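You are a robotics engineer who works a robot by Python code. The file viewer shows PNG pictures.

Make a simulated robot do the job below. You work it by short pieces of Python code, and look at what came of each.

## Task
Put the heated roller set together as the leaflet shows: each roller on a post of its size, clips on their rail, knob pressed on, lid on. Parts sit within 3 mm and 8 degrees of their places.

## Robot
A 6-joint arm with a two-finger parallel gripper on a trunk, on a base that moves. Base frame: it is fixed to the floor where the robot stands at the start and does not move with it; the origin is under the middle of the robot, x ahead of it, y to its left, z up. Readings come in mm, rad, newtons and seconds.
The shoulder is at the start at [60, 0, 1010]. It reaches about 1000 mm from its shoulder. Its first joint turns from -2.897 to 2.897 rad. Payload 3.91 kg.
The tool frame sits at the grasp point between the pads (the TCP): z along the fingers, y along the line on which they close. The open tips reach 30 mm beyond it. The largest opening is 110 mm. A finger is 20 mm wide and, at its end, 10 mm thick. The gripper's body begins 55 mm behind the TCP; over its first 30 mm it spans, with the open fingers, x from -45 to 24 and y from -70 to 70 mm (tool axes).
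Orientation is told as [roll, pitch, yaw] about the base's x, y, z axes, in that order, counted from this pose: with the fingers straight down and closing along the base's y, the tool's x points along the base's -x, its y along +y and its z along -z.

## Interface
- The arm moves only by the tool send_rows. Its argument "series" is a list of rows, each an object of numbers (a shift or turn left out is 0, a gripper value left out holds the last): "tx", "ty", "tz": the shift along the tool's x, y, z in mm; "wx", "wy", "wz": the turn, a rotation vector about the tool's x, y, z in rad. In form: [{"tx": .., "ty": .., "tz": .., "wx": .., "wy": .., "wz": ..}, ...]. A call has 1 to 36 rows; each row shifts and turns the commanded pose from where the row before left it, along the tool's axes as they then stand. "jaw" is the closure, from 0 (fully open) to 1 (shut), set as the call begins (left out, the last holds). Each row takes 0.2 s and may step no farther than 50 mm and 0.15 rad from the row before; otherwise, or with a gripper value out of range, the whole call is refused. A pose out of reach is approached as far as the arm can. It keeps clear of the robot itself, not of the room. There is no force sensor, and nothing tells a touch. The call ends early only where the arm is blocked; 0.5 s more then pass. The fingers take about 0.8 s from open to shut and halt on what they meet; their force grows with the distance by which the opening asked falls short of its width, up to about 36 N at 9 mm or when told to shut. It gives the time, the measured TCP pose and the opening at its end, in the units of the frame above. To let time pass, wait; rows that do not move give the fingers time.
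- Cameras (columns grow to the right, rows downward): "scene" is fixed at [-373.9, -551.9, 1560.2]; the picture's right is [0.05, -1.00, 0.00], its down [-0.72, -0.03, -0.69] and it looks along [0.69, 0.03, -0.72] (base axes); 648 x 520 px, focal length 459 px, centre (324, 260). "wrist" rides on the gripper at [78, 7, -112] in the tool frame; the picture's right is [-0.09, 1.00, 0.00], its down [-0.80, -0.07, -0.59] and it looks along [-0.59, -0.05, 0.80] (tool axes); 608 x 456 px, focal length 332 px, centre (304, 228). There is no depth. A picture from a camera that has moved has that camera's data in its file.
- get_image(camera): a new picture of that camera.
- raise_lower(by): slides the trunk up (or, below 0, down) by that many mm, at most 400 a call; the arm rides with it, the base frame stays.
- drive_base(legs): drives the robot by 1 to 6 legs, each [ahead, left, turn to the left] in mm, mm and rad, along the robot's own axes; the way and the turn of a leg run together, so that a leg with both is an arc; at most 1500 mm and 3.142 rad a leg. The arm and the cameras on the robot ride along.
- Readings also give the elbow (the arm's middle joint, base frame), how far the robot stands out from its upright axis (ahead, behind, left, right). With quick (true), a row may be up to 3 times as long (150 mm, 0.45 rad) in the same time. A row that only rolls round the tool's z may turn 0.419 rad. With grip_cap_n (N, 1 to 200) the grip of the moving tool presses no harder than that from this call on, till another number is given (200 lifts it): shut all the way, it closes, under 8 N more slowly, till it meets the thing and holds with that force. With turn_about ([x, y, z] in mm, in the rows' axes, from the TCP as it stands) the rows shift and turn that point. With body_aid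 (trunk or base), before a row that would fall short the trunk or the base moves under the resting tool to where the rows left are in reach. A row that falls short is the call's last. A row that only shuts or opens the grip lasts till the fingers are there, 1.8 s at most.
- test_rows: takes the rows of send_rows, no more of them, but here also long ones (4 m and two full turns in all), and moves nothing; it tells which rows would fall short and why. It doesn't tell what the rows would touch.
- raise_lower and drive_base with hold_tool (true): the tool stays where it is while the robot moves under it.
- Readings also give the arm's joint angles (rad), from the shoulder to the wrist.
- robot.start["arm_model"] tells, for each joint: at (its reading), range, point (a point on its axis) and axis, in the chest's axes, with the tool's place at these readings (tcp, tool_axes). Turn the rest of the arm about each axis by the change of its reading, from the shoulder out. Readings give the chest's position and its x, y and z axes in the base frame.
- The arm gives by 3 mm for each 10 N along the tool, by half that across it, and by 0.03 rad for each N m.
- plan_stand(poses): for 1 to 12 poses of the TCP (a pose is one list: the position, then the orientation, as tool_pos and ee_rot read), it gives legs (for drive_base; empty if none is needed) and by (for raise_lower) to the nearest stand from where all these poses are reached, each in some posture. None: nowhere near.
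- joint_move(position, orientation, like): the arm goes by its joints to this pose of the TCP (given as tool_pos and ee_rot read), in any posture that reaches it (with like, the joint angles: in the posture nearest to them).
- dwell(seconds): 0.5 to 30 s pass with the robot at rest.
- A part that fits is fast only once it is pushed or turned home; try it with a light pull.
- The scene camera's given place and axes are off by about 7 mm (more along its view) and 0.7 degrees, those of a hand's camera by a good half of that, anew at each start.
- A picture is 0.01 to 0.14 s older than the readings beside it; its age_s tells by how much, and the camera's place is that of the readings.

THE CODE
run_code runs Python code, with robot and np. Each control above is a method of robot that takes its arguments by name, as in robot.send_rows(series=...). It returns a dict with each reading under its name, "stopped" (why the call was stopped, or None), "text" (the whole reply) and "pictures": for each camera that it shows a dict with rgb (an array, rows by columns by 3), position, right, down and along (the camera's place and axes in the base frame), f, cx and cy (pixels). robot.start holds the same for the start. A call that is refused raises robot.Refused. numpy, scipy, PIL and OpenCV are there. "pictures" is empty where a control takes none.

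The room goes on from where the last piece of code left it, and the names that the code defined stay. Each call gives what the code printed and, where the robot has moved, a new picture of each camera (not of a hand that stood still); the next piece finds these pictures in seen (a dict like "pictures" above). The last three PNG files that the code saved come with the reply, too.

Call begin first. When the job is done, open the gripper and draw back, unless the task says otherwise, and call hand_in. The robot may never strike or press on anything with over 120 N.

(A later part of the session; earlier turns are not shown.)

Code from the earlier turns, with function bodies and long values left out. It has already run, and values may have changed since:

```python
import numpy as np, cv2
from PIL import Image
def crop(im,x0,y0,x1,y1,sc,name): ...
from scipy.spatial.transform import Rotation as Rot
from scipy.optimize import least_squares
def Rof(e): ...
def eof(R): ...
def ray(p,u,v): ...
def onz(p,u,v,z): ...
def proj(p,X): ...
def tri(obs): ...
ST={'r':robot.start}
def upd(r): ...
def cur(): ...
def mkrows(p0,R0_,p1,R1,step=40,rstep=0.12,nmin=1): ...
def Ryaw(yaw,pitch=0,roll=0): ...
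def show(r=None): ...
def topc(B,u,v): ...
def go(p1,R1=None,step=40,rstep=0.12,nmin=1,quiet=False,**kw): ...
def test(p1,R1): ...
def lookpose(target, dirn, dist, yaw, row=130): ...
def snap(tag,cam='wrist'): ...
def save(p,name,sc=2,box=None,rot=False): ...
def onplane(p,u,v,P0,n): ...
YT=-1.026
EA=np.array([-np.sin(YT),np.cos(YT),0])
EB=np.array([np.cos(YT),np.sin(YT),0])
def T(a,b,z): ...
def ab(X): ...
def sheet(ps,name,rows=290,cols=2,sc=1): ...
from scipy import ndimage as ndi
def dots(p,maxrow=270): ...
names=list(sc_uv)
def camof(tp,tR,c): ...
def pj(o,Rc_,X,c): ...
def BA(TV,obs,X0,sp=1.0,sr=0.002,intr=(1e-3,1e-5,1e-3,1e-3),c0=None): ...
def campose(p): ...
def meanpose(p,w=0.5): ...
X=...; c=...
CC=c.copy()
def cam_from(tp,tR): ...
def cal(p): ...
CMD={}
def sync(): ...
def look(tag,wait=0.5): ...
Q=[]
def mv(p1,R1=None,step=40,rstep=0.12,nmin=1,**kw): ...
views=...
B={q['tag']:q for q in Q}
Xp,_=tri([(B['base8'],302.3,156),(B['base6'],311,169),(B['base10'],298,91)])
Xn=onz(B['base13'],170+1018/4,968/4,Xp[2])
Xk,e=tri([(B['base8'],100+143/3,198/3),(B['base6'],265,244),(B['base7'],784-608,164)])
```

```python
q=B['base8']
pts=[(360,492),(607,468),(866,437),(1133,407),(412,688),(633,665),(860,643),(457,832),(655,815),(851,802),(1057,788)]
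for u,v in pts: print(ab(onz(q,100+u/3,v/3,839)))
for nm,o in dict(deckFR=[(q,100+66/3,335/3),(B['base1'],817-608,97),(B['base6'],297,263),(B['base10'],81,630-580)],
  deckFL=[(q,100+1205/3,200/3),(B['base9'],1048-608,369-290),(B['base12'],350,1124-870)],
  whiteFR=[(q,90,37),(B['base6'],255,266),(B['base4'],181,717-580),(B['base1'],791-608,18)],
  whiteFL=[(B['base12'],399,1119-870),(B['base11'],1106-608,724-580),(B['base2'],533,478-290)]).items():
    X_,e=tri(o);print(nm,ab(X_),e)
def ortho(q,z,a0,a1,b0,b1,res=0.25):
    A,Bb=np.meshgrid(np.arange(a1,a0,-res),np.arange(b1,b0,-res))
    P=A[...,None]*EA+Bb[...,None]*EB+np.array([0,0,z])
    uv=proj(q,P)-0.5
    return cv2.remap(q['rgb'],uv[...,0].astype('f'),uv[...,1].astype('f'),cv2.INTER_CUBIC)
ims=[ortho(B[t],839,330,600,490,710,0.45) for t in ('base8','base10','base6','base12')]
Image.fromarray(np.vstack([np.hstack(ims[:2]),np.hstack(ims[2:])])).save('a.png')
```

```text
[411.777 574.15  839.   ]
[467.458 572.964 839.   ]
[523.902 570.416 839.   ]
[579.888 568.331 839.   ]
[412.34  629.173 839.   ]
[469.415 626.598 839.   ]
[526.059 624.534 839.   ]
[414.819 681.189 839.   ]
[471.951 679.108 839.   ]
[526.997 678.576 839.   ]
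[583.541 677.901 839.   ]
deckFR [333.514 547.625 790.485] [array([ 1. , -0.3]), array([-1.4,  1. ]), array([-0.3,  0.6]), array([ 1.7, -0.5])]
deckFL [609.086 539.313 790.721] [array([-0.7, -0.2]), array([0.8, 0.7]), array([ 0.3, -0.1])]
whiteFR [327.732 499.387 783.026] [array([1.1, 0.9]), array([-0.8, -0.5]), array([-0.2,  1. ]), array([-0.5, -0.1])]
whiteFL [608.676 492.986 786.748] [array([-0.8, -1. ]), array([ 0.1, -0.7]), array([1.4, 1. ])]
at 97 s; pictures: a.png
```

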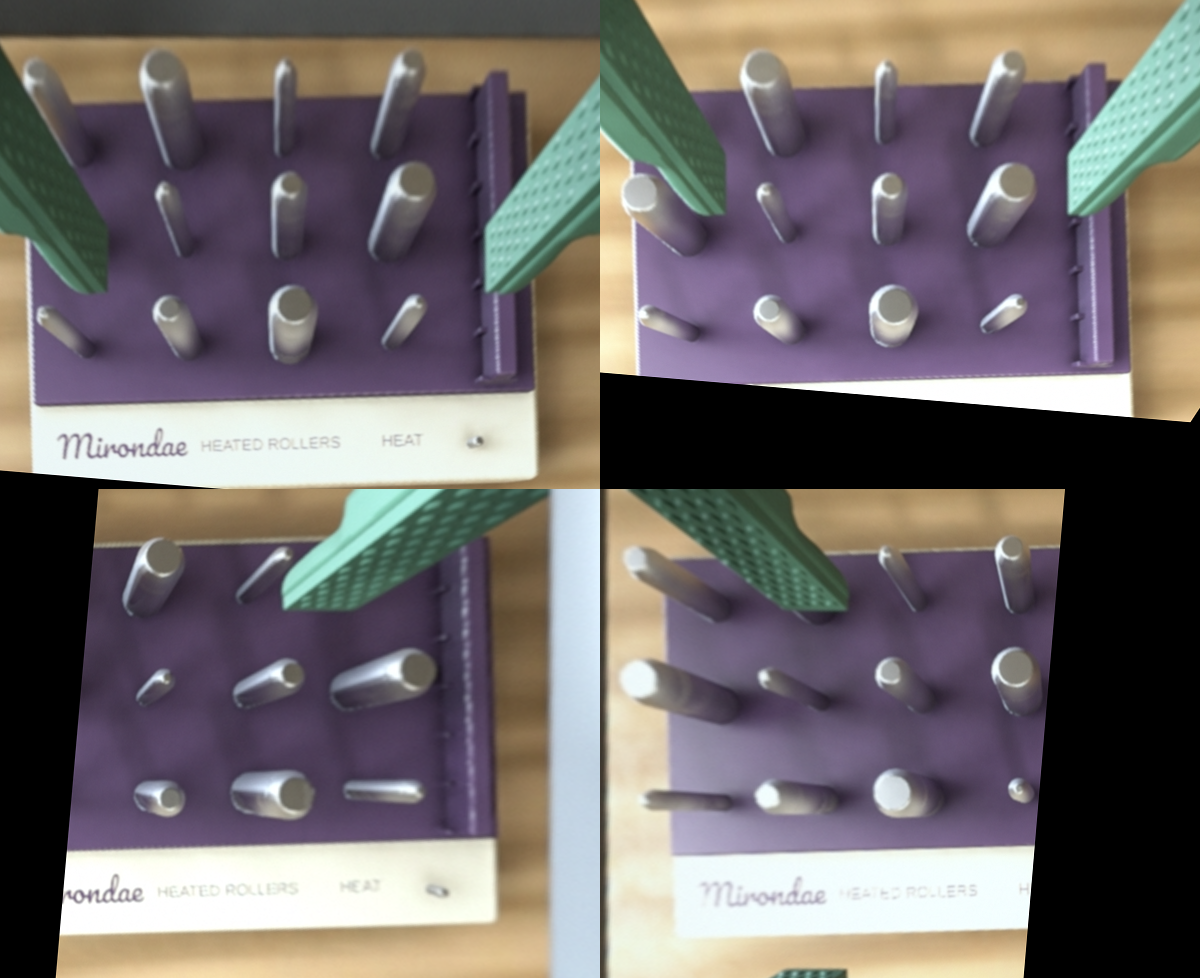

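```python
# gripper mask from geometry (for a given opening)
def toolpts(q,P): return q['tp']+np.asarray(P,float)@q['tR'].T
def gmask(q,op=None,extra=None,pad=4):
    op=q.get('open',110) if op is None else op
    m=np.zeros((456,608),np.uint8)
    cv2.fillPoly(m,[np.array([[0,292],[608,258],[608,456],[0,456]])],1)
    for sg in(-1,1):
        P=[[x,sg*(op/2+t),z] for x in(-10.5,10.5) for t,z in((0,30.5),(11,30.5),(0,-55),(22,-55),(19,0))]
        uv=proj(q,toolpts(q,P));cv2.fillConvexPoly(m,cv2.convexHull(uv.astype(np.int32)),1)
    if extra is not None:
        for E in extra:
            uv=proj(q,E);cv2.fillConvexPoly(m,cv2.convexHull(uv.astype(np.int32)),1)
    return ndi.binary_dilation(m,iterations=pad)
def Rz(t): return np.array([[np.cos(t),-np.sin(t),0],[np.sin(t),np.cos(t),0],[0,0,1]])
def b2w(bp,P):
    P=np.asarray(P,float);c_,s_=np.cos(bp[2]),np.sin(bp[2])
    a=bp[0]+P[...,0]*c_-P[...,1]*s_; b=bp[1]+P[...,0]*s_+P[...,1]*c_
    return a[...,None]*EA+b[...,None]*EB+P[...,2:3]*np.array([0,0,1.])
def w2b(bp,X):
    A=ab(X);c_,s_=np.cos(bp[2]),np.sin(bp[2]);da=A[...,0]-bp[0];db=A[...,1]-bp[1]
    return np.stack([da*c_+db*s_,-da*s_+db*c_,A[...,2]],-1)
GRID=['TVPT','VPTV','PTVP']  # rows front..back, columns from the rail side
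M=dict(pu=56.,pv=54.,zt=838.,rT=4.5,rP=7.5,rV=11.,ch=3.3,zd=790.,du0=-161.,du1=114.,dv0=-84.,dv1=82.,zw=786.,wu0=-165.,wu1=117.,wv0=-131.,wv1=86.)
def postuv(i,j,M=None):
    M=M or globals()['M']; return np.array([(j-1.5)*M['pu'],(i-1)*M['pv']])
def seg(A,Bq,n,t0=0.05,t1=0.95):
    A=np.array(A,float);Bq=np.array(Bq,float);t=np.linspace(t0,t1,n)[:,None]
    return A+(Bq-A)*t,np.repeat([(Bq-A)/np.linalg.norm(Bq-A)],n,0)
def circ(c_,r,n,t0=0,t1=2*np.pi):
    t=t0+(np.arange(n)+.5)*(t1-t0)/n
    return np.array(c_)+r*np.stack([np.cos(t),np.sin(t),0*t],1),np.stack([-np.sin(t),np.cos(t),0*t],1)
def sil(c_,r,z0,z1,cam,n):
    d=cam[:2]-np.array(c_[:2]);L=np.linalg.norm(d);al=np.arccos(min(r/L,1));t=np.arctan2(d[1],d[0]);out=[]
    for sg in(-1,1):
        x=np.array(c_[:2])+r*np.array([np.cos(t+sg*al),np.sin(t+sg*al)])
        out.append(seg([*x,z0],[*x,z1],n,0,1))
    return out
FILLED={}
def basemodel(M,bp,q):
    cam=w2b(bp,q['position']);E=[]
    for i in range(3):
        for j in range(4):
            if (i,j) in FILLED: continue
            k=GRID[i][j];c_=postuv(i,j,M);r=M['r'+k]
            if k!='T': E.append(('top',)+circ([*c_,M['zt']],r-M['ch'],12))
            for e in sil(c_,r,M['zt']-24,M['zt']-6,cam,4): E.append(('sil',)+e)
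    zf=M['zd'] if cam[1]>M['dv0'] else M['zw']
    E.append(('deckf',)+seg([M['du0'],M['dv0'],zf],[M['du1'],M['dv0'],zf],40))
    E.append(('wf',)+seg([M['wu0'],M['wv0'],M['zw']],[M['wu1'],M['wv0'],M['zw']],30))
    E.append(('wr',)+seg([M['wu0'],M['wv0'],M['zw']],[M['wu0'],M['dv0'],M['zw']],12,.15,.9))
    E.append(('wl',)+seg([M['wu1'],M['wv0'],M['zw']],[M['wu1'],M['dv0'],M['zw']],12,.15,.9))
    if cam[1]<M['dv1']: E.append(('deckb',)+seg([M['du0']+40,M['dv1'],M['zd']],[M['du1'],M['dv1'],M['zd']],30))
    if cam[0]>M['du0']: E.append(('deckr',)+seg([M['du0'],M['dv0'],M['zd']],[M['du0'],M['dv1'],M['zd']],20))
    if cam[0]<M['du1']: E.append(('deckl',)+seg([M['du1'],M['dv0'],M['zd']],[M['du1'],M['dv1'],M['zd']],20))
    P=np.vstack([e[1] for e in E]);Tn=np.vstack([e[2] for e in E]);lab=sum([[e[0]]*len(e[1]) for e in E],[])
    return b2w(bp,P),b2w(bp,P+Tn),np.array(lab)
def findedges(q,P,P2,rng,mask,thr=6,im=None):
    uv=proj(q,P);t=proj(q,P2)-uv;t/=np.linalg.norm(t,axis=1,keepdims=True)+1e-9;n=np.stack([-t[:,1],t[:,0]],1)
    ss=np.arange(-rng-1,rng+1.01,0.25)
    im=q['rgb'].astype('f') if im is None else im
    prof=0
    for k in(-1,0,1):
        g=(uv[:,None]+n[:,None]*ss[None,:,None]+k*t[:,None]-0.5).astype('f')
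        prof=prof+cv2.remap(im,g[...,0],g[...,1],cv2.INTER_CUBIC)/3
    if prof.ndim==2: prof=prof[...,None]
    gr=np.linalg.norm(ndi.gaussian_filter1d(prof,2,axis=1,order=1),axis=2)*4
    gr=gr[:,3:-3];s2=ss[3:-3]
    k=(gr*np.exp(-0.5*(s2/(rng*1.0))**2)).argmax(1)
    for _ in range(4):
        kk=np.clip(k,1,len(s2)-2);ii=np.arange(len(k))
        k=kk+np.where(gr[ii,kk+1]>gr[ii,kk],1,np.where(gr[ii,kk-1]>gr[ii,kk],-1,0))
    ok=(k>0)&(k<len(s2)-1);k=np.clip(k,1,len(s2)-2);ii=np.arange(len(k))
    y0,y1,y2=gr[ii,k-1],gr[ii,k],gr[ii,k+1]
    off=s2[k]+0.25*np.clip(0.5*(y0-y2)/(y0-2*y1+y2-1e-9),-1,1)
    H,W=q['rgb'].shape[:2]
    ok&=(y1>thr)&(uv[:,0]>4)&(uv[:,0]<W-4)&(uv[:,1]>4)&(uv[:,1]<H-4)&(((P-q['position'])@q['along'])>20)
    ui=np.clip(uv.astype(int),0,[W-1,H-1])
    if mask is not None: ok&=~mask[ui[:,1],ui[:,0]]
    return uv+n*off[:,None],n,ok
def overlay(q,P,name=None,sc=3,box=(0,0,608,290),pts2=None,col=(255,0,0)):
    im=cv2.resize(np.ascontiguousarray(q['rgb'][box[1]:box[3],box[0]:box[2]]),None,fx=sc,fy=sc,interpolation=cv2.INTER_CUBIC)
    if P is not None:
        for u,v in proj(q,P):
            if abs(u)<2000 and abs(v)<2000: cv2.circle(im,(int((u-box[0])*sc*8),int((v-box[1])*sc*8)),10,col,-1,cv2.LINE_AA,3)
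    if pts2 is not None:
        for u,v in pts2: cv2.circle(im,(int((u-box[0])*sc*8),int((v-box[1])*sc*8)),10,(0,255,0),-1,cv2.LINE_AA,3)
    if name: Image.fromarray(im).save(name)
    return im
def pert(q,d):
    q2=dict(q);R=Rot.from_rotvec(d[3:6]).as_matrix()@q['tR'];q2.update(cam_from(q['tp']+d[:3],R));q2['tp']=q['tp']+d[:3];q2['tR']=R;return q2
BV=[B['base%d'%i] for i in range(13)]
bp=np.array([497.3,625.8,-0.033]);keys=list(M)
dps=np.zeros((len(BV),6));masks=[gmask(q) for q in BV]
for it,rng in enumerate([5,4,3,2,1.5]):
    D=[]
    for q,d,m in zip(BV,dps,masks):
        q2=pert(q,d);P,P2,lab=basemodel(M,bp,q2);D.append(findedges(q2,P,P2,rng,m)+(q2,lab))
    x0=np.r_[bp,[M[k] for k in keys],dps.ravel()];Mi=np.array([M[k] for k in keys])
    def res(x):
        Mx=dict(zip(keys,x[3:3+len(keys)]));dd=x[3+len(keys):].reshape(-1,6);out=[]
        for q,d,(tg,n,ok,q2,lab) in zip(BV,dd,D):
            P,_,_=basemodel(Mx,x[:3],q2)
            out.append((((proj(pert(q,d),P)-tg)*n).sum(1)/0.5)[ok])
        out+=[(dd[:,:3]/0.4).ravel(),(dd[:,3:]/0.0008).ravel(),(x[3:3+len(keys)]-Mi)/5]
        return np.concatenate(out)
    sol=least_squares(res,x0,loss='cauchy',f_scale=1.5,x_scale='jac',max_nfev=8)
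    x=sol.x;bp=x[:3];M=dict(zip(keys,x[3:3+len(keys)]));dps=x[3+len(keys):].reshape(-1,6)
    print(bp,{k:round(v,1) for k,v in M.items()},np.median(np.abs(res(x)))*0.5)
print(dps*[1,1,1,1e3,1e3,1e3])
for nm,k in(('a.png',8),('b.png',6)):
    q2=pert(BV[k],dps[k]);overlay(q2,basemodel(M,bp,q2)[0],nm,3,(60,0,540,290),pts2=D[k][0][D[k][2]])
```

```text
[497.409 625.755  -0.03 ] {'pu': np.float64(56.1), 'pv': np.float64(54.2), 'zt': np.float64(839.8), 'rT': np.float64(5.1), 'rP': np.float64(8.1), 'rV': np.float64(11.2), 'ch': np.float64(3.4), 'zd': np.float64(790.9), 'du0': np.float64(-162.6), 'du1': np.float64(114.4), 'dv0': np.float64(-83.5), 'dv1': np.float64(82.8), 'zw': np.float64(786.2), 'wu0': np.float64(-165.4), 'wu1': np.float64(174.3), 'wv0': np.float64(-131.8), 'wv1': np.float64(86.0)} 0.34260837144479594
[497.471 625.56   -0.029] {'pu': np.float64(56.0), 'pv': np.float64(53.9), 'zt': np.float64(841.5), 'rT': np.float64(5.1), 'rP': np.float64(8.2), 'rV': np.float64(11.2), 'ch': np.float64(3.4), 'zd': np.float64(791.4), 'du0': np.float64(-163.0), 'du1': np.float64(114.2), 'dv0': np.float64(-83.0), 'dv1': np.float64(83.2), 'zw': np.float64(785.2), 'wu0': np.float64(-166.8), 'wu1': np.float64(173.6), 'wv0': np.float64(-131.5), 'wv1': np.float64(86.0)} 0.22154955009265798
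[497.479 625.565  -0.029] {'pu': np.float64(56.0), 'pv': np.float64(53.9), 'zt': np.float64(841.6), 'rT': np.float64(5.1), 'rP': np.float64(8.2), 'rV': np.float64(11.1), 'ch': np.float64(3.3), 'zd': np.float64(791.4), 'du0': np.float64(-163.0), 'du1': np.float64(114.1), 'dv0': np.float64(-83.0), 'dv1': np.float64(83.2), 'zw': np.float64(785.3), 'wu0': np.float64(-166.7), 'wu1': np.float64(173.6), 'wv0': np.float64(-131.5), 'wv1': np.float64(86.0)} 0.21043370193742358
[497.502 625.564  -0.029] {'pu': np.float64(56.1), 'pv': np.float64(54.0), 'zt': np.float64(841.6), 'rT': np.float64(5.1), 'rP': np.float64(8.2), 'rV': np.float64(11.1), 'ch': np.float64(3.4), 'zd': np.float64(791.3), 'du0': np.float64(-163.1), 'du1': np.float64(114.2), 'dv0': np.float64(-83.0), 'dv1': np.float64(83.2), 'zw': np.float64(785.2), 'wu0': np.float64(-166.7), 'wu1': np.float64(173.7), 'wv0': np.float64(-131.5), 'wv1': np.float64(86.0)} 0.20984643491802618
[497.495 625.611  -0.029] {'pu': np.float64(56.1), 'pv': np.float64(54.0), 'zt': np.float64(841.6), 'rT': np.float64(5.1), 'rP': np.float64(8.2), 'rV': np.float64(11.2), 'ch': np.float64(3.4), 'zd': np.float64(791.3), 'du0': np.float64(-163.1), 'du1': np.float64(114.2), 'dv0': np.float64(-83.1), 'dv1': np.float64(83.2), 'zw': np.float64(785.3), 'wu0': np.float64(-166.7), 'wu1': np.float64(173.7), 'wv0': np.float64(-131.6), 'wv1': np.float64(86.0)} 0.2036135844093423
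[[-0.133 -0.22   0.097 -2.823 -0.952 -0.211]
 [-1.021 -0.362  0.864 -0.108  1.044  0.082]
 [ 0.134 -0.16  -0.017  0.439 -0.878  0.096]
 [ 0.984 -0.666 -0.33   1.275  0.177 -0.336]
 [-0.22   0.057 -1.298 -6.637  0.39   0.092]
 [-0.955  0.381  0.384  0.093  1.375 -0.052]
 [-0.048 -0.041  0.293  0.976 -0.306 -0.191]
 [ 0.166  0.538 -0.557 -5.404  0.246 -0.072]
 [-0.171  0.143 -0.06  -2.826  0.27  -0.09 ]
 [ 0.512 -0.251 -0.01  -0.401  0.022  0.639]
 [ 0.202 -0.182 -0.007 -2.663 -0.218  0.266]
 [-0.042  0.865 -0.604 -0.011 -0.889 -0.677]
 [ 0.077  0.824  0.776  0.55   4.035  0.398]]
at 97 s; pictures: a.png, b.png
```

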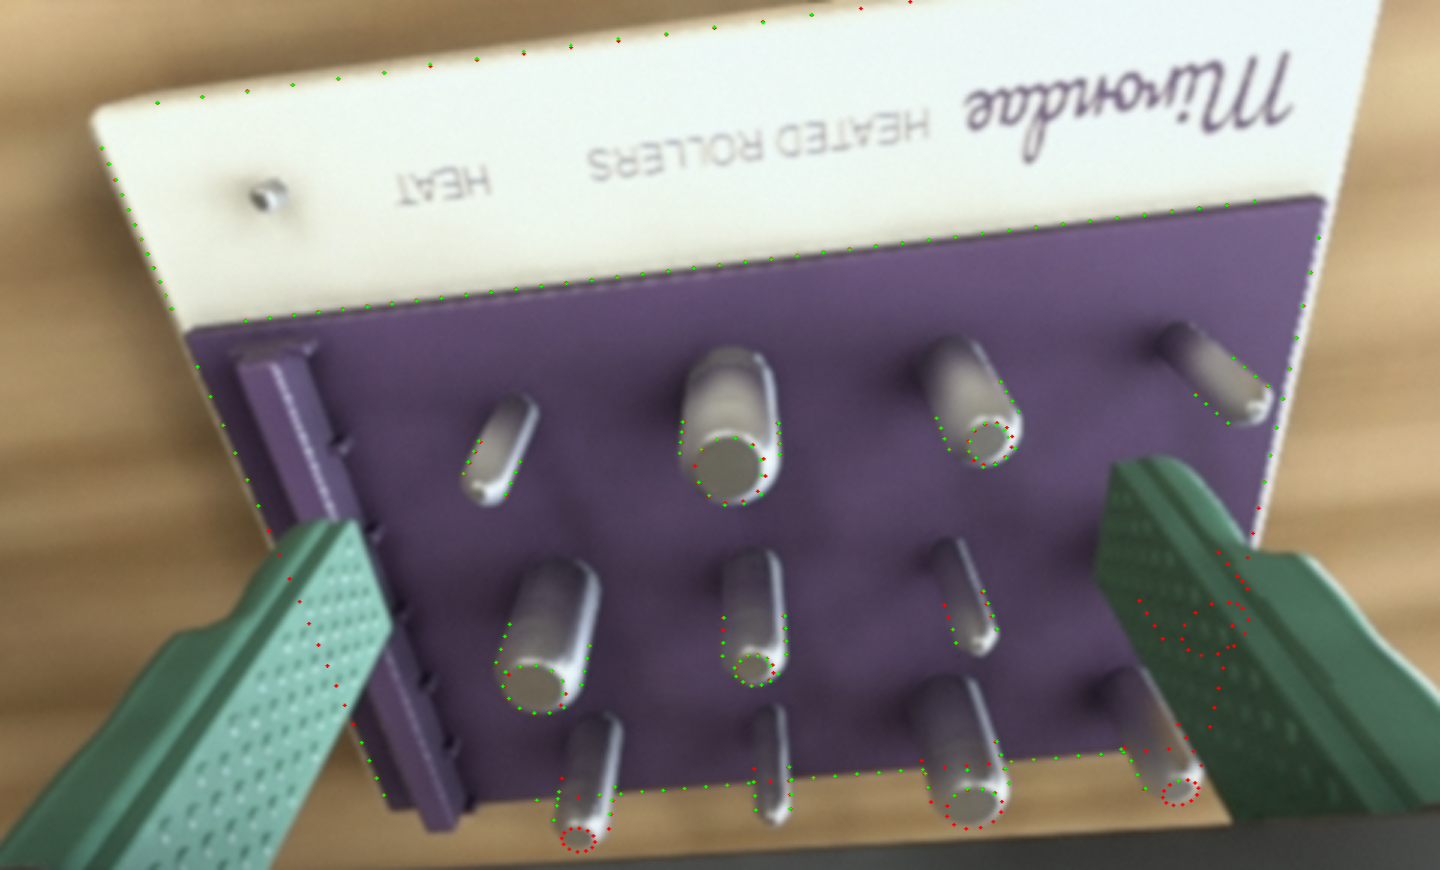

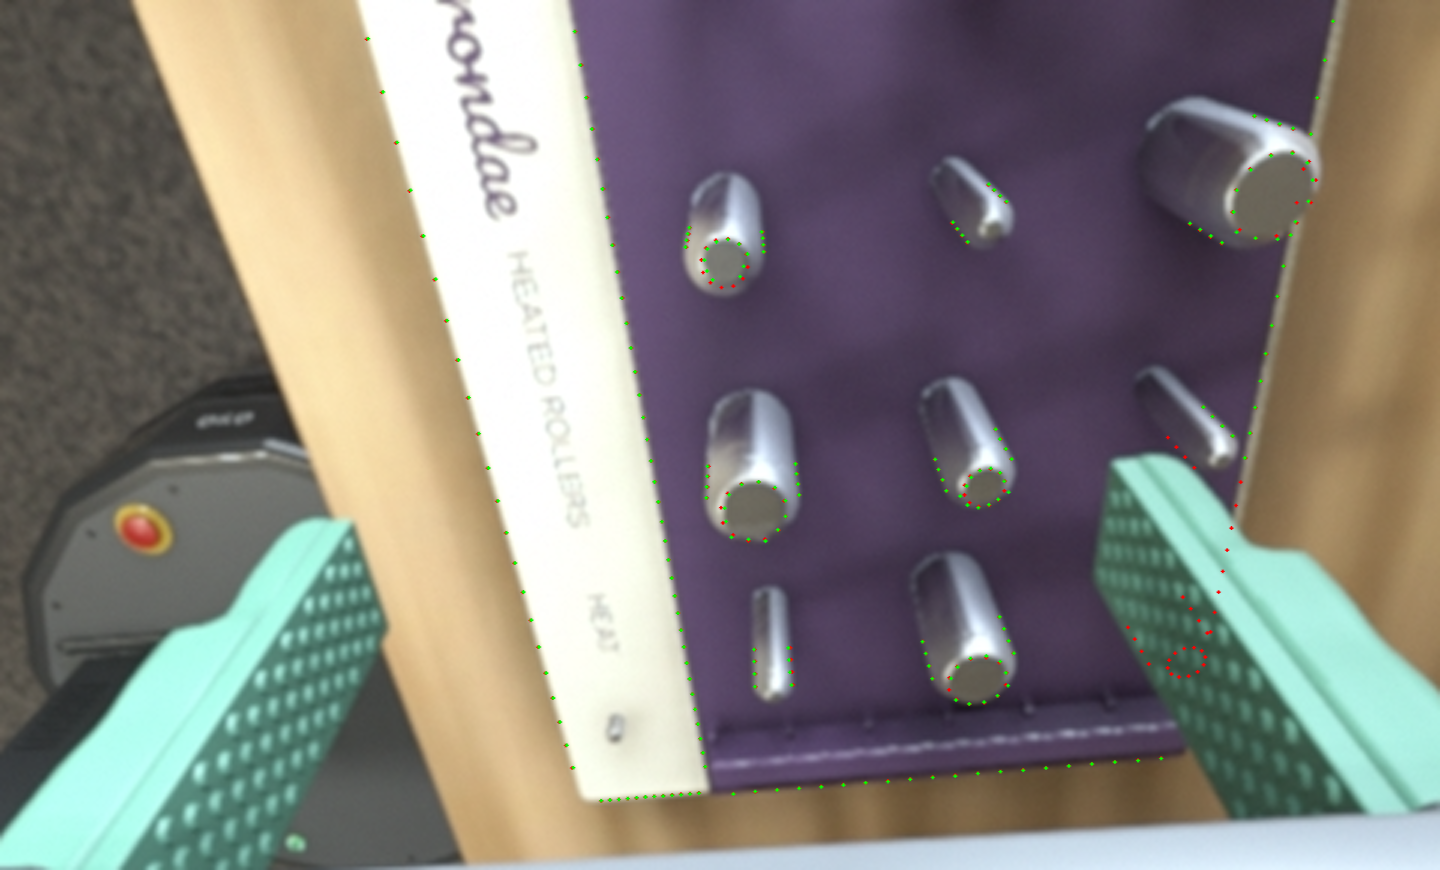

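```python
n0=len(Q)
views=[(440,600,950,0,0,0),(500,640,930,0,0,0),(430,660,930,0,0,0),(450,650,940,0.8,0,0),(410,650,940,1.57,0,0),(370,640,930,1.57,0,0),(470,640,940,-0.8,0,0),(480,660,940,-1.57,0,0),(380,640,920,-1.57,0,0),(350,600,900,0,0,0),(350,680,900,0,0,0)]
for i,(a,b,z,y,pi_,ro) in enumerate(views):
    P=T(a,b,z);R=Rof([ro,pi_,YT+y])
    t=test(P,R)
    if 'every row' not in t: print(i,t);continue
    mv(P,R);q=look('nb%d'%(i));print(q['err'],ST['r']['joint angles'])
sheet(Q[n0:],'a.png')
```

```text
[-1.463  2.69  -0.882 -2.807 -3.448 -2.898] [-0.88, 0.885, 0.0, 1.021, -0.003, 1.236, 0.88]
[-0.863  0.856 -1.006 -2.529 -3.112 -2.336] [-0.894, 1.07, 0.0, 0.712, -0.003, 1.358, 0.892]
[-0.415  1.136  0.896 -2.537 -3.339 -3.062] [-0.803, 0.99, 0.0, 0.873, -0.003, 1.279, 0.803]
[ 0.158  1.943 -1.384  0.014 -6.18  -2.71 ] [-0.836, 0.997, 0.0, 0.834, -0.003, 1.314, 0.033]
[-0.605  0.189 -0.214  3.546 -2.631 -3.791] [-0.792, 0.934, 0.0, 0.958, 0.0, 1.253, -0.78]
[ 0.011  0.089 -0.643  3.208 -3.677 -4.221] [-0.757, 0.876, 0.0, 1.101, 0.0, 1.166, -0.813]
[-0.413  1.318 -2.53  -0.953 -0.194 -4.277] [-0.866, 1.009, 0.0, 0.812, -0.002, 1.319, 1.665]
[-0.614  1.096 -1.609 -4.337 -1.314 -2.288] [-0.853, 1.061, 0.0, 0.702, -0.002, 1.375, 2.423]
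[ 0.337  1.027 -3.026 -4.316 -0.459 -2.023] [-0.77, 0.904, 0.0, 1.084, -0.002, 1.15, 2.339]
[-1.579  1.211 -1.18  -1.603 -5.226 -6.618] [-0.782, 0.831, 0.0, 1.293, -0.007, 1.019, 0.785]
[-1.329  0.521 -0.844 -2.051 -5.382 -6.55 ] [-0.693, 0.955, 0.0, 1.04, -0.007, 1.148, 0.698]
at 121 s; pictures: scene, wrist, a.png
```

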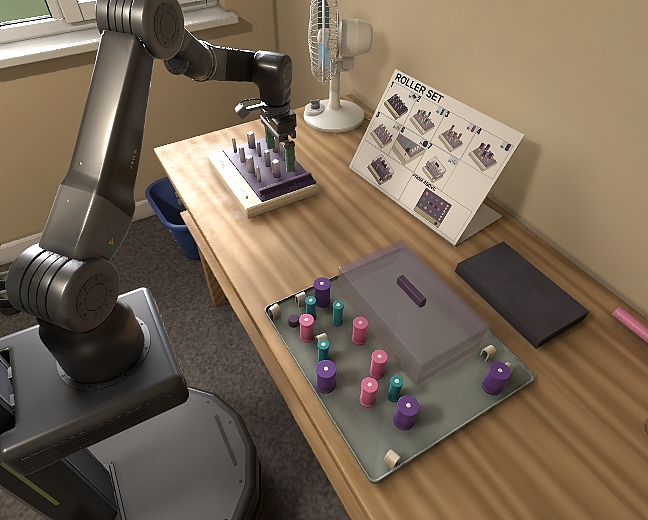

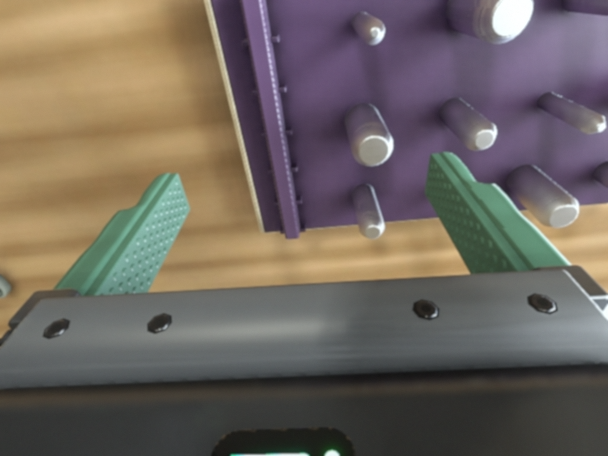

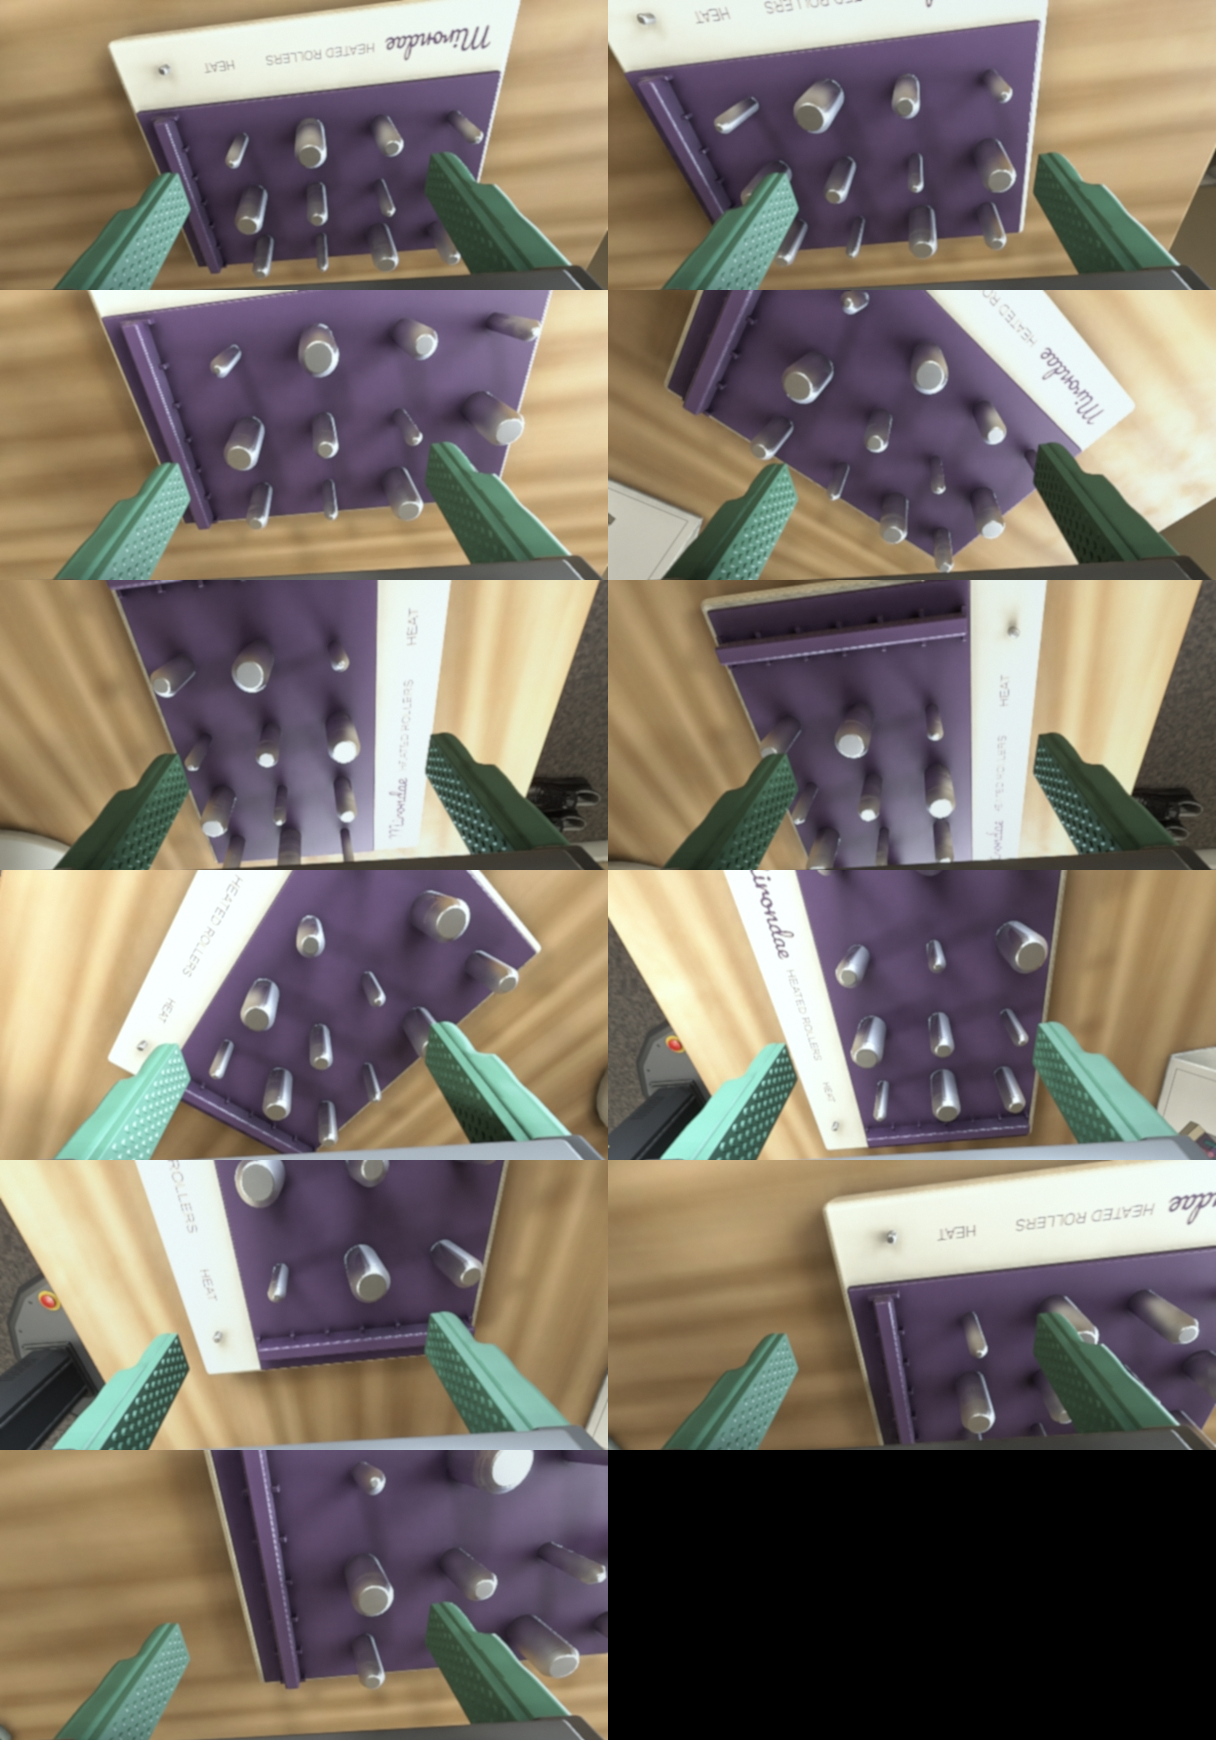

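```python
NV=Q[n0:]
def patch(q,C,half=12,res=0.25,z=None):
    g=np.arange(-half,half+1e-6,res);A,Bb=np.meshgrid(g,g)
    P=np.asarray(C)+A[...,None]*EA+Bb[...,None]*EB
    uv=proj(q,P)-0.5
    return cv2.remap(q['rgb'].astype('f'),uv[...,0].astype('f'),uv[...,1].astype('f'),cv2.INTER_CUBIC),g
def disc(q,C,r,search=3.0):
    # centre of a flat-coloured disc of radius r near C
    im,g=patch(q,C,r+search+4);res=g[1]-g[0];im=ndi.gaussian_filter(im,(1,1,0))
    G=np.sqrt(sum((np.gradient(im,axis=k)**2).sum(2) for k in(0,1)))/res
    A,Bb=np.meshgrid(g,g);rr=np.hypot(A,Bb)
    pix=np.linalg.norm(C-q['position'])/332.
    kin=(rr<r-1.6*pix).astype('f');kin/=kin.sum()
    kr=np.exp(-0.5*((rr-r)/0.3)**2).astype('f');kr/=kr.sum()
    Gs=np.log1p(G/6).astype('f')
    sc=cv2.filter2D(Gs,-1,kr)-cv2.filter2D(Gs,-1,kin);sc[rr>search]=-9
    k=np.unravel_index(sc.argmax(),sc.shape);c0=np.array([g[k[1]],g[k[0]]])
    th=np.arange(32)*np.pi/16;rs=np.arange(r-2.2*pix,r+2.2*pix,0.1);dirs=np.stack([np.cos(th),np.sin(th)],1)
    pts=[]
    for d in dirs:
        xy=(c0+rs[:,None]*d-g[0])/res
        pr=ndi.map_coordinates(G,[xy[:,1],xy[:,0]],order=1)
        pk=[i for i in range(1,len(pr)-1) if pr[i]>pr[i-1] and pr[i]>=pr[i+1] and pr[i]>14]
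        if pk: pts.append(c0+rs[pk[0]]*d)
    if len(pts)<16: return None
    pts=np.array(pts)
    so=least_squares(lambda x:np.r_[(np.hypot(*(pts-x[:2]).T)-x[2])/0.2,(x[2]-r)/0.3],[*c0,r],loss='cauchy')
    return C+so.x[0]*EA+so.x[1]*EB,so.x[2],sc.max(),np.median(np.abs(so.fun))*0.2
M.update(wu1=117.,zt=840.)
bps=[bp.copy(),bp+[-26.7,52.8,0]]
ALL=BV+NV;grp=[0]*len(BV)+[1]*len(NV);masks=[gmask(q) for q in ALL]
dps=np.zeros((len(ALL),6))
def toppts(q,bp,M,mask):
    out=[]
    for i in range(3):
        for j in range(4):
            k=GRID[i][j]
            if k=='T' or (i,j) in FILLED: continue
            C=b2w(bp,[*postuv(i,j,M),M['zt']]);uv=proj(q,C)
            if not(14<uv[0]<594 and 14<uv[1]<280): continue
            if mask[int(uv[1])-8:int(uv[1])+9,int(uv[0])-8:int(uv[0])+9].any(): continue
            d=disc(q,C,{'P':4.4,'V':7.4}[k])
            if d is not None and d[3]<0.3: out.append((i,j,*proj(q,d[0]),d[1],d[2],d[3]))
    return np.array(out).reshape(-1,7)
for it,rng in enumerate([3,2,1.5]):
    D=[]
    for q,d,m,g_ in zip(ALL,dps,masks,grp):
        q2=pert(q,d);P,P2,lab=basemodel(M,bps[g_],q2);tg,n,ok=findedges(q2,P,P2,rng,m,thr=12)
        ok&=(lab!='top')
        D.append((tg,n,ok,q2,np.where(lab=='sil',2.0,0.8),toppts(q2,bps[g_],M,m)))
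    x0=np.r_[bps[0],bps[1],[M[k] for k in keys],dps.ravel()];Mi=np.array([M[k] for k in keys]);nk=len(keys)
    def res(x,parts=False):
        Mx=dict(zip(keys,x[6:6+nk]));dd=x[6+nk:].reshape(-1,6);out=[];o2=[]
        for q,d,(tg,n,ok,q2,sg,tp_),g_ in zip(ALL,dd,D,grp):
            b_=x[3*g_:3*g_+3];P,_,_=basemodel(M if False else Mx,b_,q2) if False else basemodel(Mx,b_,q2)
            q3=pert(q,d)
            if len(P)==len(tg): out.append((((proj(q3,P)-tg)*n).sum(1)/sg)[ok])
            else: out.append(np.zeros(ok.sum()))
            if len(tp_):
                C=b2w(b_,np.c_[(tp_[:,1]-1.5)*Mx['pu'],(tp_[:,0]-1)*Mx['pv'],np.full(len(tp_),Mx['zt'])])
                o2.append(((proj(q3,C)-tp_[:,2:4])/0.25).ravel())
        if parts: return np.concatenate(out),np.concatenate(o2)
        return np.concatenate(out+o2+[(dd[:,:3]/0.4).ravel(),(dd[:,3:]/0.0008).ravel(),(x[6:6+nk]-Mi)/2])
    sol=least_squares(res,x0,loss='soft_l1',f_scale=1.0,x_scale='jac',max_nfev=6)
    x=sol.x;bps=[x[:3],x[3:6]];M=dict(zip(keys,map(float,x[6:6+nk])));dps=x[6+nk:].reshape(-1,6)
    e1,e2=res(x,True)
    print(bps,{k:round(v,1) for k,v in M.items()},np.median(np.abs(e1))*0.8,np.median(np.abs(e2))*0.25,len(e2))
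print(dps*[1,1,1,1e3,1e3,1e3])
tt=np.vstack([d[5] for d in D]);print([(k,np.median([t[4] for t in tt if GRID[int(t[0])][int(t[1])]==k])) for k in 'PV'])
for nm,k in(('a.png',15),('b.png',18)):
    q2=pert(ALL[k],dps[k]);overlay(q2,basemodel(M,bps[1],q2)[0],nm,3,(60,0,540,290),pts2=D[k][5][:,2:4])
```

```text
[array([497.419, 625.609,  -0.029]), array([470.353, 678.511,  -0.025])] {'pu': 56.1, 'pv': 54.0, 'zt': 840.6, 'rT': 5.2, 'rP': 8.2, 'rV': 11.2, 'ch': 3.4, 'zd': 791.2, 'du0': -162.8, 'du1': 114.6, 'dv0': -83.2, 'dv1': 83.0, 'zw': 785.0, 'wu0': -166.5, 'wu1': 120.0, 'wv0': -131.7, 'wv1': 86.0} 0.19056911542809407 0.2215902974933215 230
[array([497.314, 625.823,  -0.029]), array([469.863, 678.848,  -0.024])] {'pu': 56.2, 'pv': 54.1, 'zt': 840.4, 'rT': 5.2, 'rP': 8.3, 'rV': 11.3, 'ch': 3.4, 'zd': 791.1, 'du0': -162.8, 'du1': 114.9, 'dv0': -83.3, 'dv1': 82.9, 'zw': 784.5, 'wu0': -166.7, 'wu1': 120.8, 'wv0': -132.0, 'wv1': 86.0} 0.1777387727030198 0.2000884507413616 228
[array([497.335, 625.843,  -0.029]), array([469.863, 678.861,  -0.024])] {'pu': 56.2, 'pv': 54.1, 'zt': 840.4, 'rT': 5.2, 'rP': 8.2, 'rV': 11.3, 'ch': 3.4, 'zd': 791.0, 'du0': -162.9, 'du1': 114.9, 'dv0': -83.3, 'dv1': 83.0, 'zw': 784.4, 'wu0': -166.8, 'wu1': 120.8, 'wv0': -132.0, 'wv1': 86.0} 0.17354934207655873 0.20404560278472417 228
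[[ 0.123 -0.457  0.584 -0.18  -0.001 -0.077]
 [-1.215 -0.218  0.749 -0.061 -0.018  0.84 ]
 [ 0.187  0.047 -0.13   0.065 -0.345  0.472]
 [ 0.59  -0.698 -0.668  0.122  0.192 -0.424]
 [-0.19  -0.491 -0.865 -0.918  0.019  0.043]
 [-1.16   0.383  0.11   0.305  0.279  0.034]
 [-0.005  0.107  0.034  0.753 -0.487 -0.353]
 [ 0.157  0.141 -0.063 -0.452 -0.441  0.344]
 [-0.067  0.055  0.187 -0.067  0.197 -0.086]
 [ 0.555  0.052  0.114  0.111 -0.836  0.057]
 [ 0.217 -0.318  0.082 -0.096 -0.694 -0.183]
 [ 0.065  0.978 -0.453  0.614 -0.445 -0.452]
 [-0.666  0.863  0.265  0.299  0.021 -0.156]
 [-0.183  0.406 -0.101  0.123  0.968  0.157]
 [ 0.136 -0.049 -0.11  -0.057 -0.138 -0.428]
 [ 0.368 -0.26  -0.388 -1.203 -0.591  0.347]
 [ 0.191  0.366 -0.2    0.128 -1.04   0.435]
 [ 0.264 -0.601 -0.575 -0.067  0.111 -0.107]
 [ 0.175 -0.482 -0.304 -0.006  0.09   0.024]
 [-0.308  0.03   0.4   -0.67  -0.081 -0.623]
 [-0.237  0.53   0.42   1.001  0.422 -0.649]
 [-0.379 -0.764  0.506  0.335  0.387 -0.214]
 [-0.867  0.246  0.014  0.365  0.33   1.74 ]
 [ 0.454  0.158  0.139 -0.054 -0.123 -0.156]]
[('P', np.float64(4.4011255401657685)), ('V', np.float64(7.434806675729768))]
at 121 s; pictures: a.png, b.png
```

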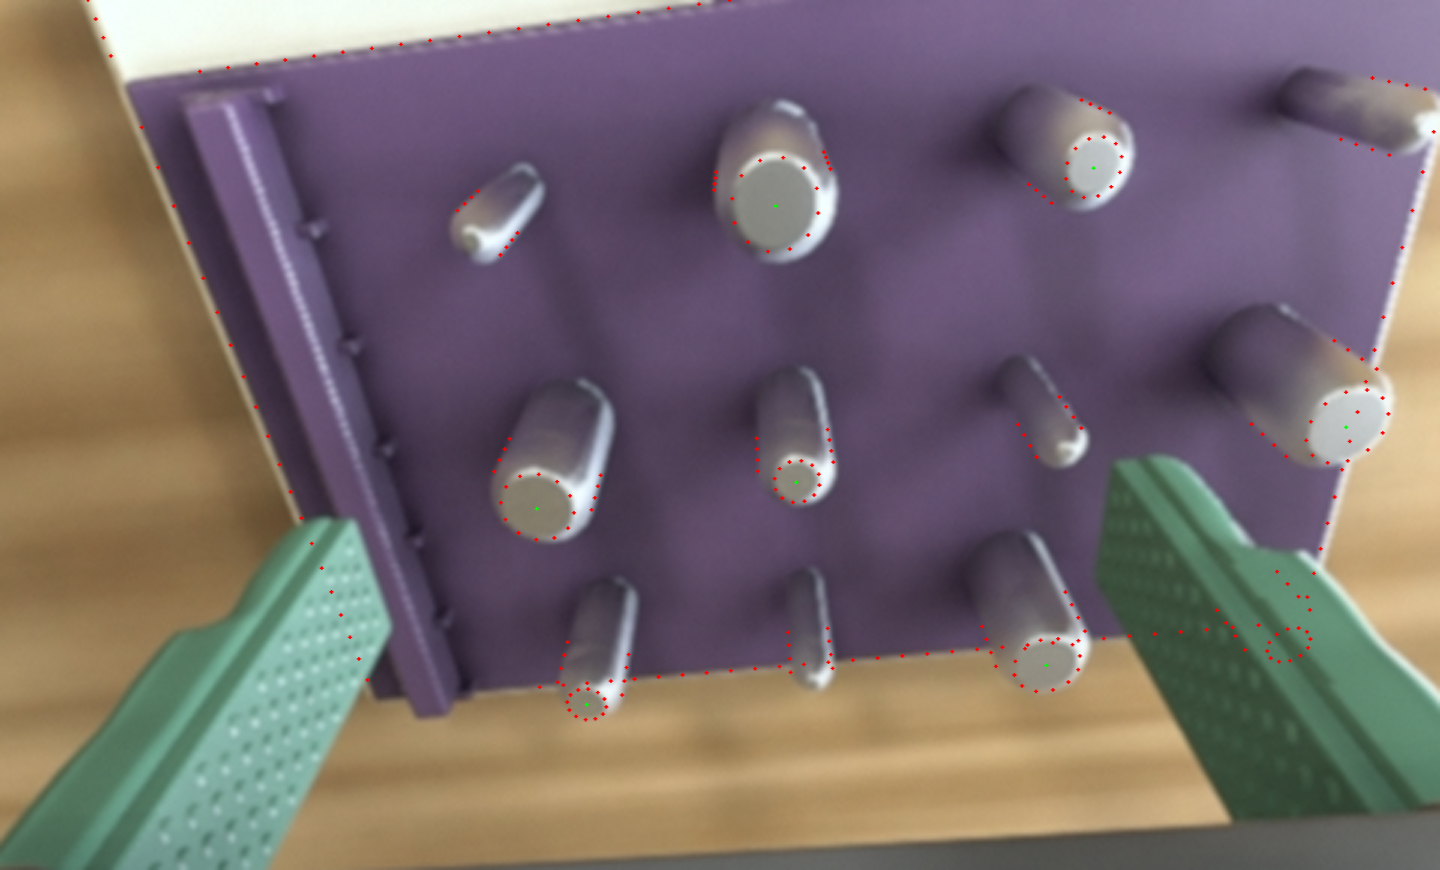

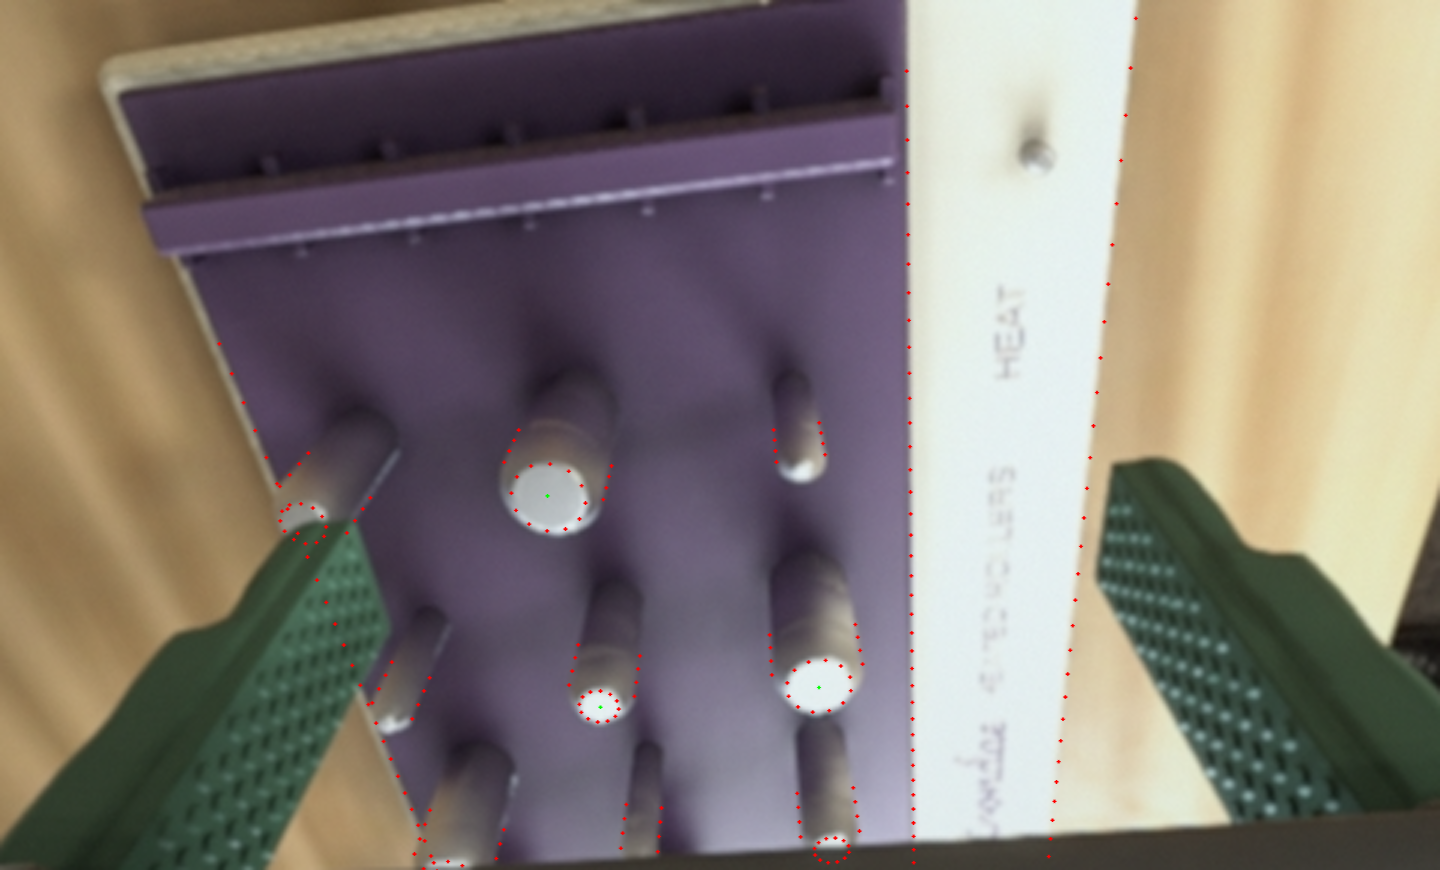

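```python
BP=bps[1].copy()
AP={q['tag']:(pert(q,d),bps[g_]) for q,d,g_ in zip(ALL,dps,grp)}
def orthob(q,bp,z,u0,u1,v0,v1,res=0.2,grid=10,gain=1.0):
    # picture: x = v (left to right), y = u (top to bottom)
    V,U=np.meshgrid(np.arange(v0,v1,res),np.arange(u0,u1,res))
    P=b2w(bp,np.stack([U,V,np.full_like(U,z)],-1));uv=proj(q,P)-0.5
    im=cv2.remap(q['rgb'],uv[...,0].astype('f'),uv[...,1].astype('f'),cv2.INTER_CUBIC)
    im=np.clip(im.astype('f')*gain,0,255).astype(np.uint8)
    if grid:
        for v in np.arange(np.ceil(v0/grid)*grid,v1,grid):
            x=int(round((v-v0)/res));cv2.line(im,(x,0),(x,8),(255,255,0),1);cv2.putText(im,'%d'%v,(x-10,20),0,0.35,(255,255,0))
        for u in np.arange(np.ceil(u0/grid)*grid,u1,grid):
            y=int(round((u-u0)/res));cv2.line(im,(0,y),(8,y),(255,255,0),1);cv2.putText(im,'%d'%u,(10,y+4),0,0.35,(255,255,0))
    return im
tags=['nb5','nb10','nb9','nb8','base3']
for t in tags: print(t,w2b(AP[t][1],AP[t][0]['position']))
Image.fromarray(np.vstack([orthob(*AP[t],791,-170,-120,-130,100,gain=1.6) for t in tags])).save('a.png')
Image.fromarray(np.vstack([orthob(*AP[t],810,-165,-115,-130,100,gain=1.6) for t in tags])).save('b.png')
```

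```text
nb5 [-172.328  -49.533 1035.108]
nb10 [-110.826  -75.081 1004.85 ]
nb9 [-110.358 -155.068 1004.465]
nb8 [ -15.486  -31.005 1023.216]
base3 [-149.121  -66.479 1055.026]
at 121 s; pictures: a.png, b.png
```

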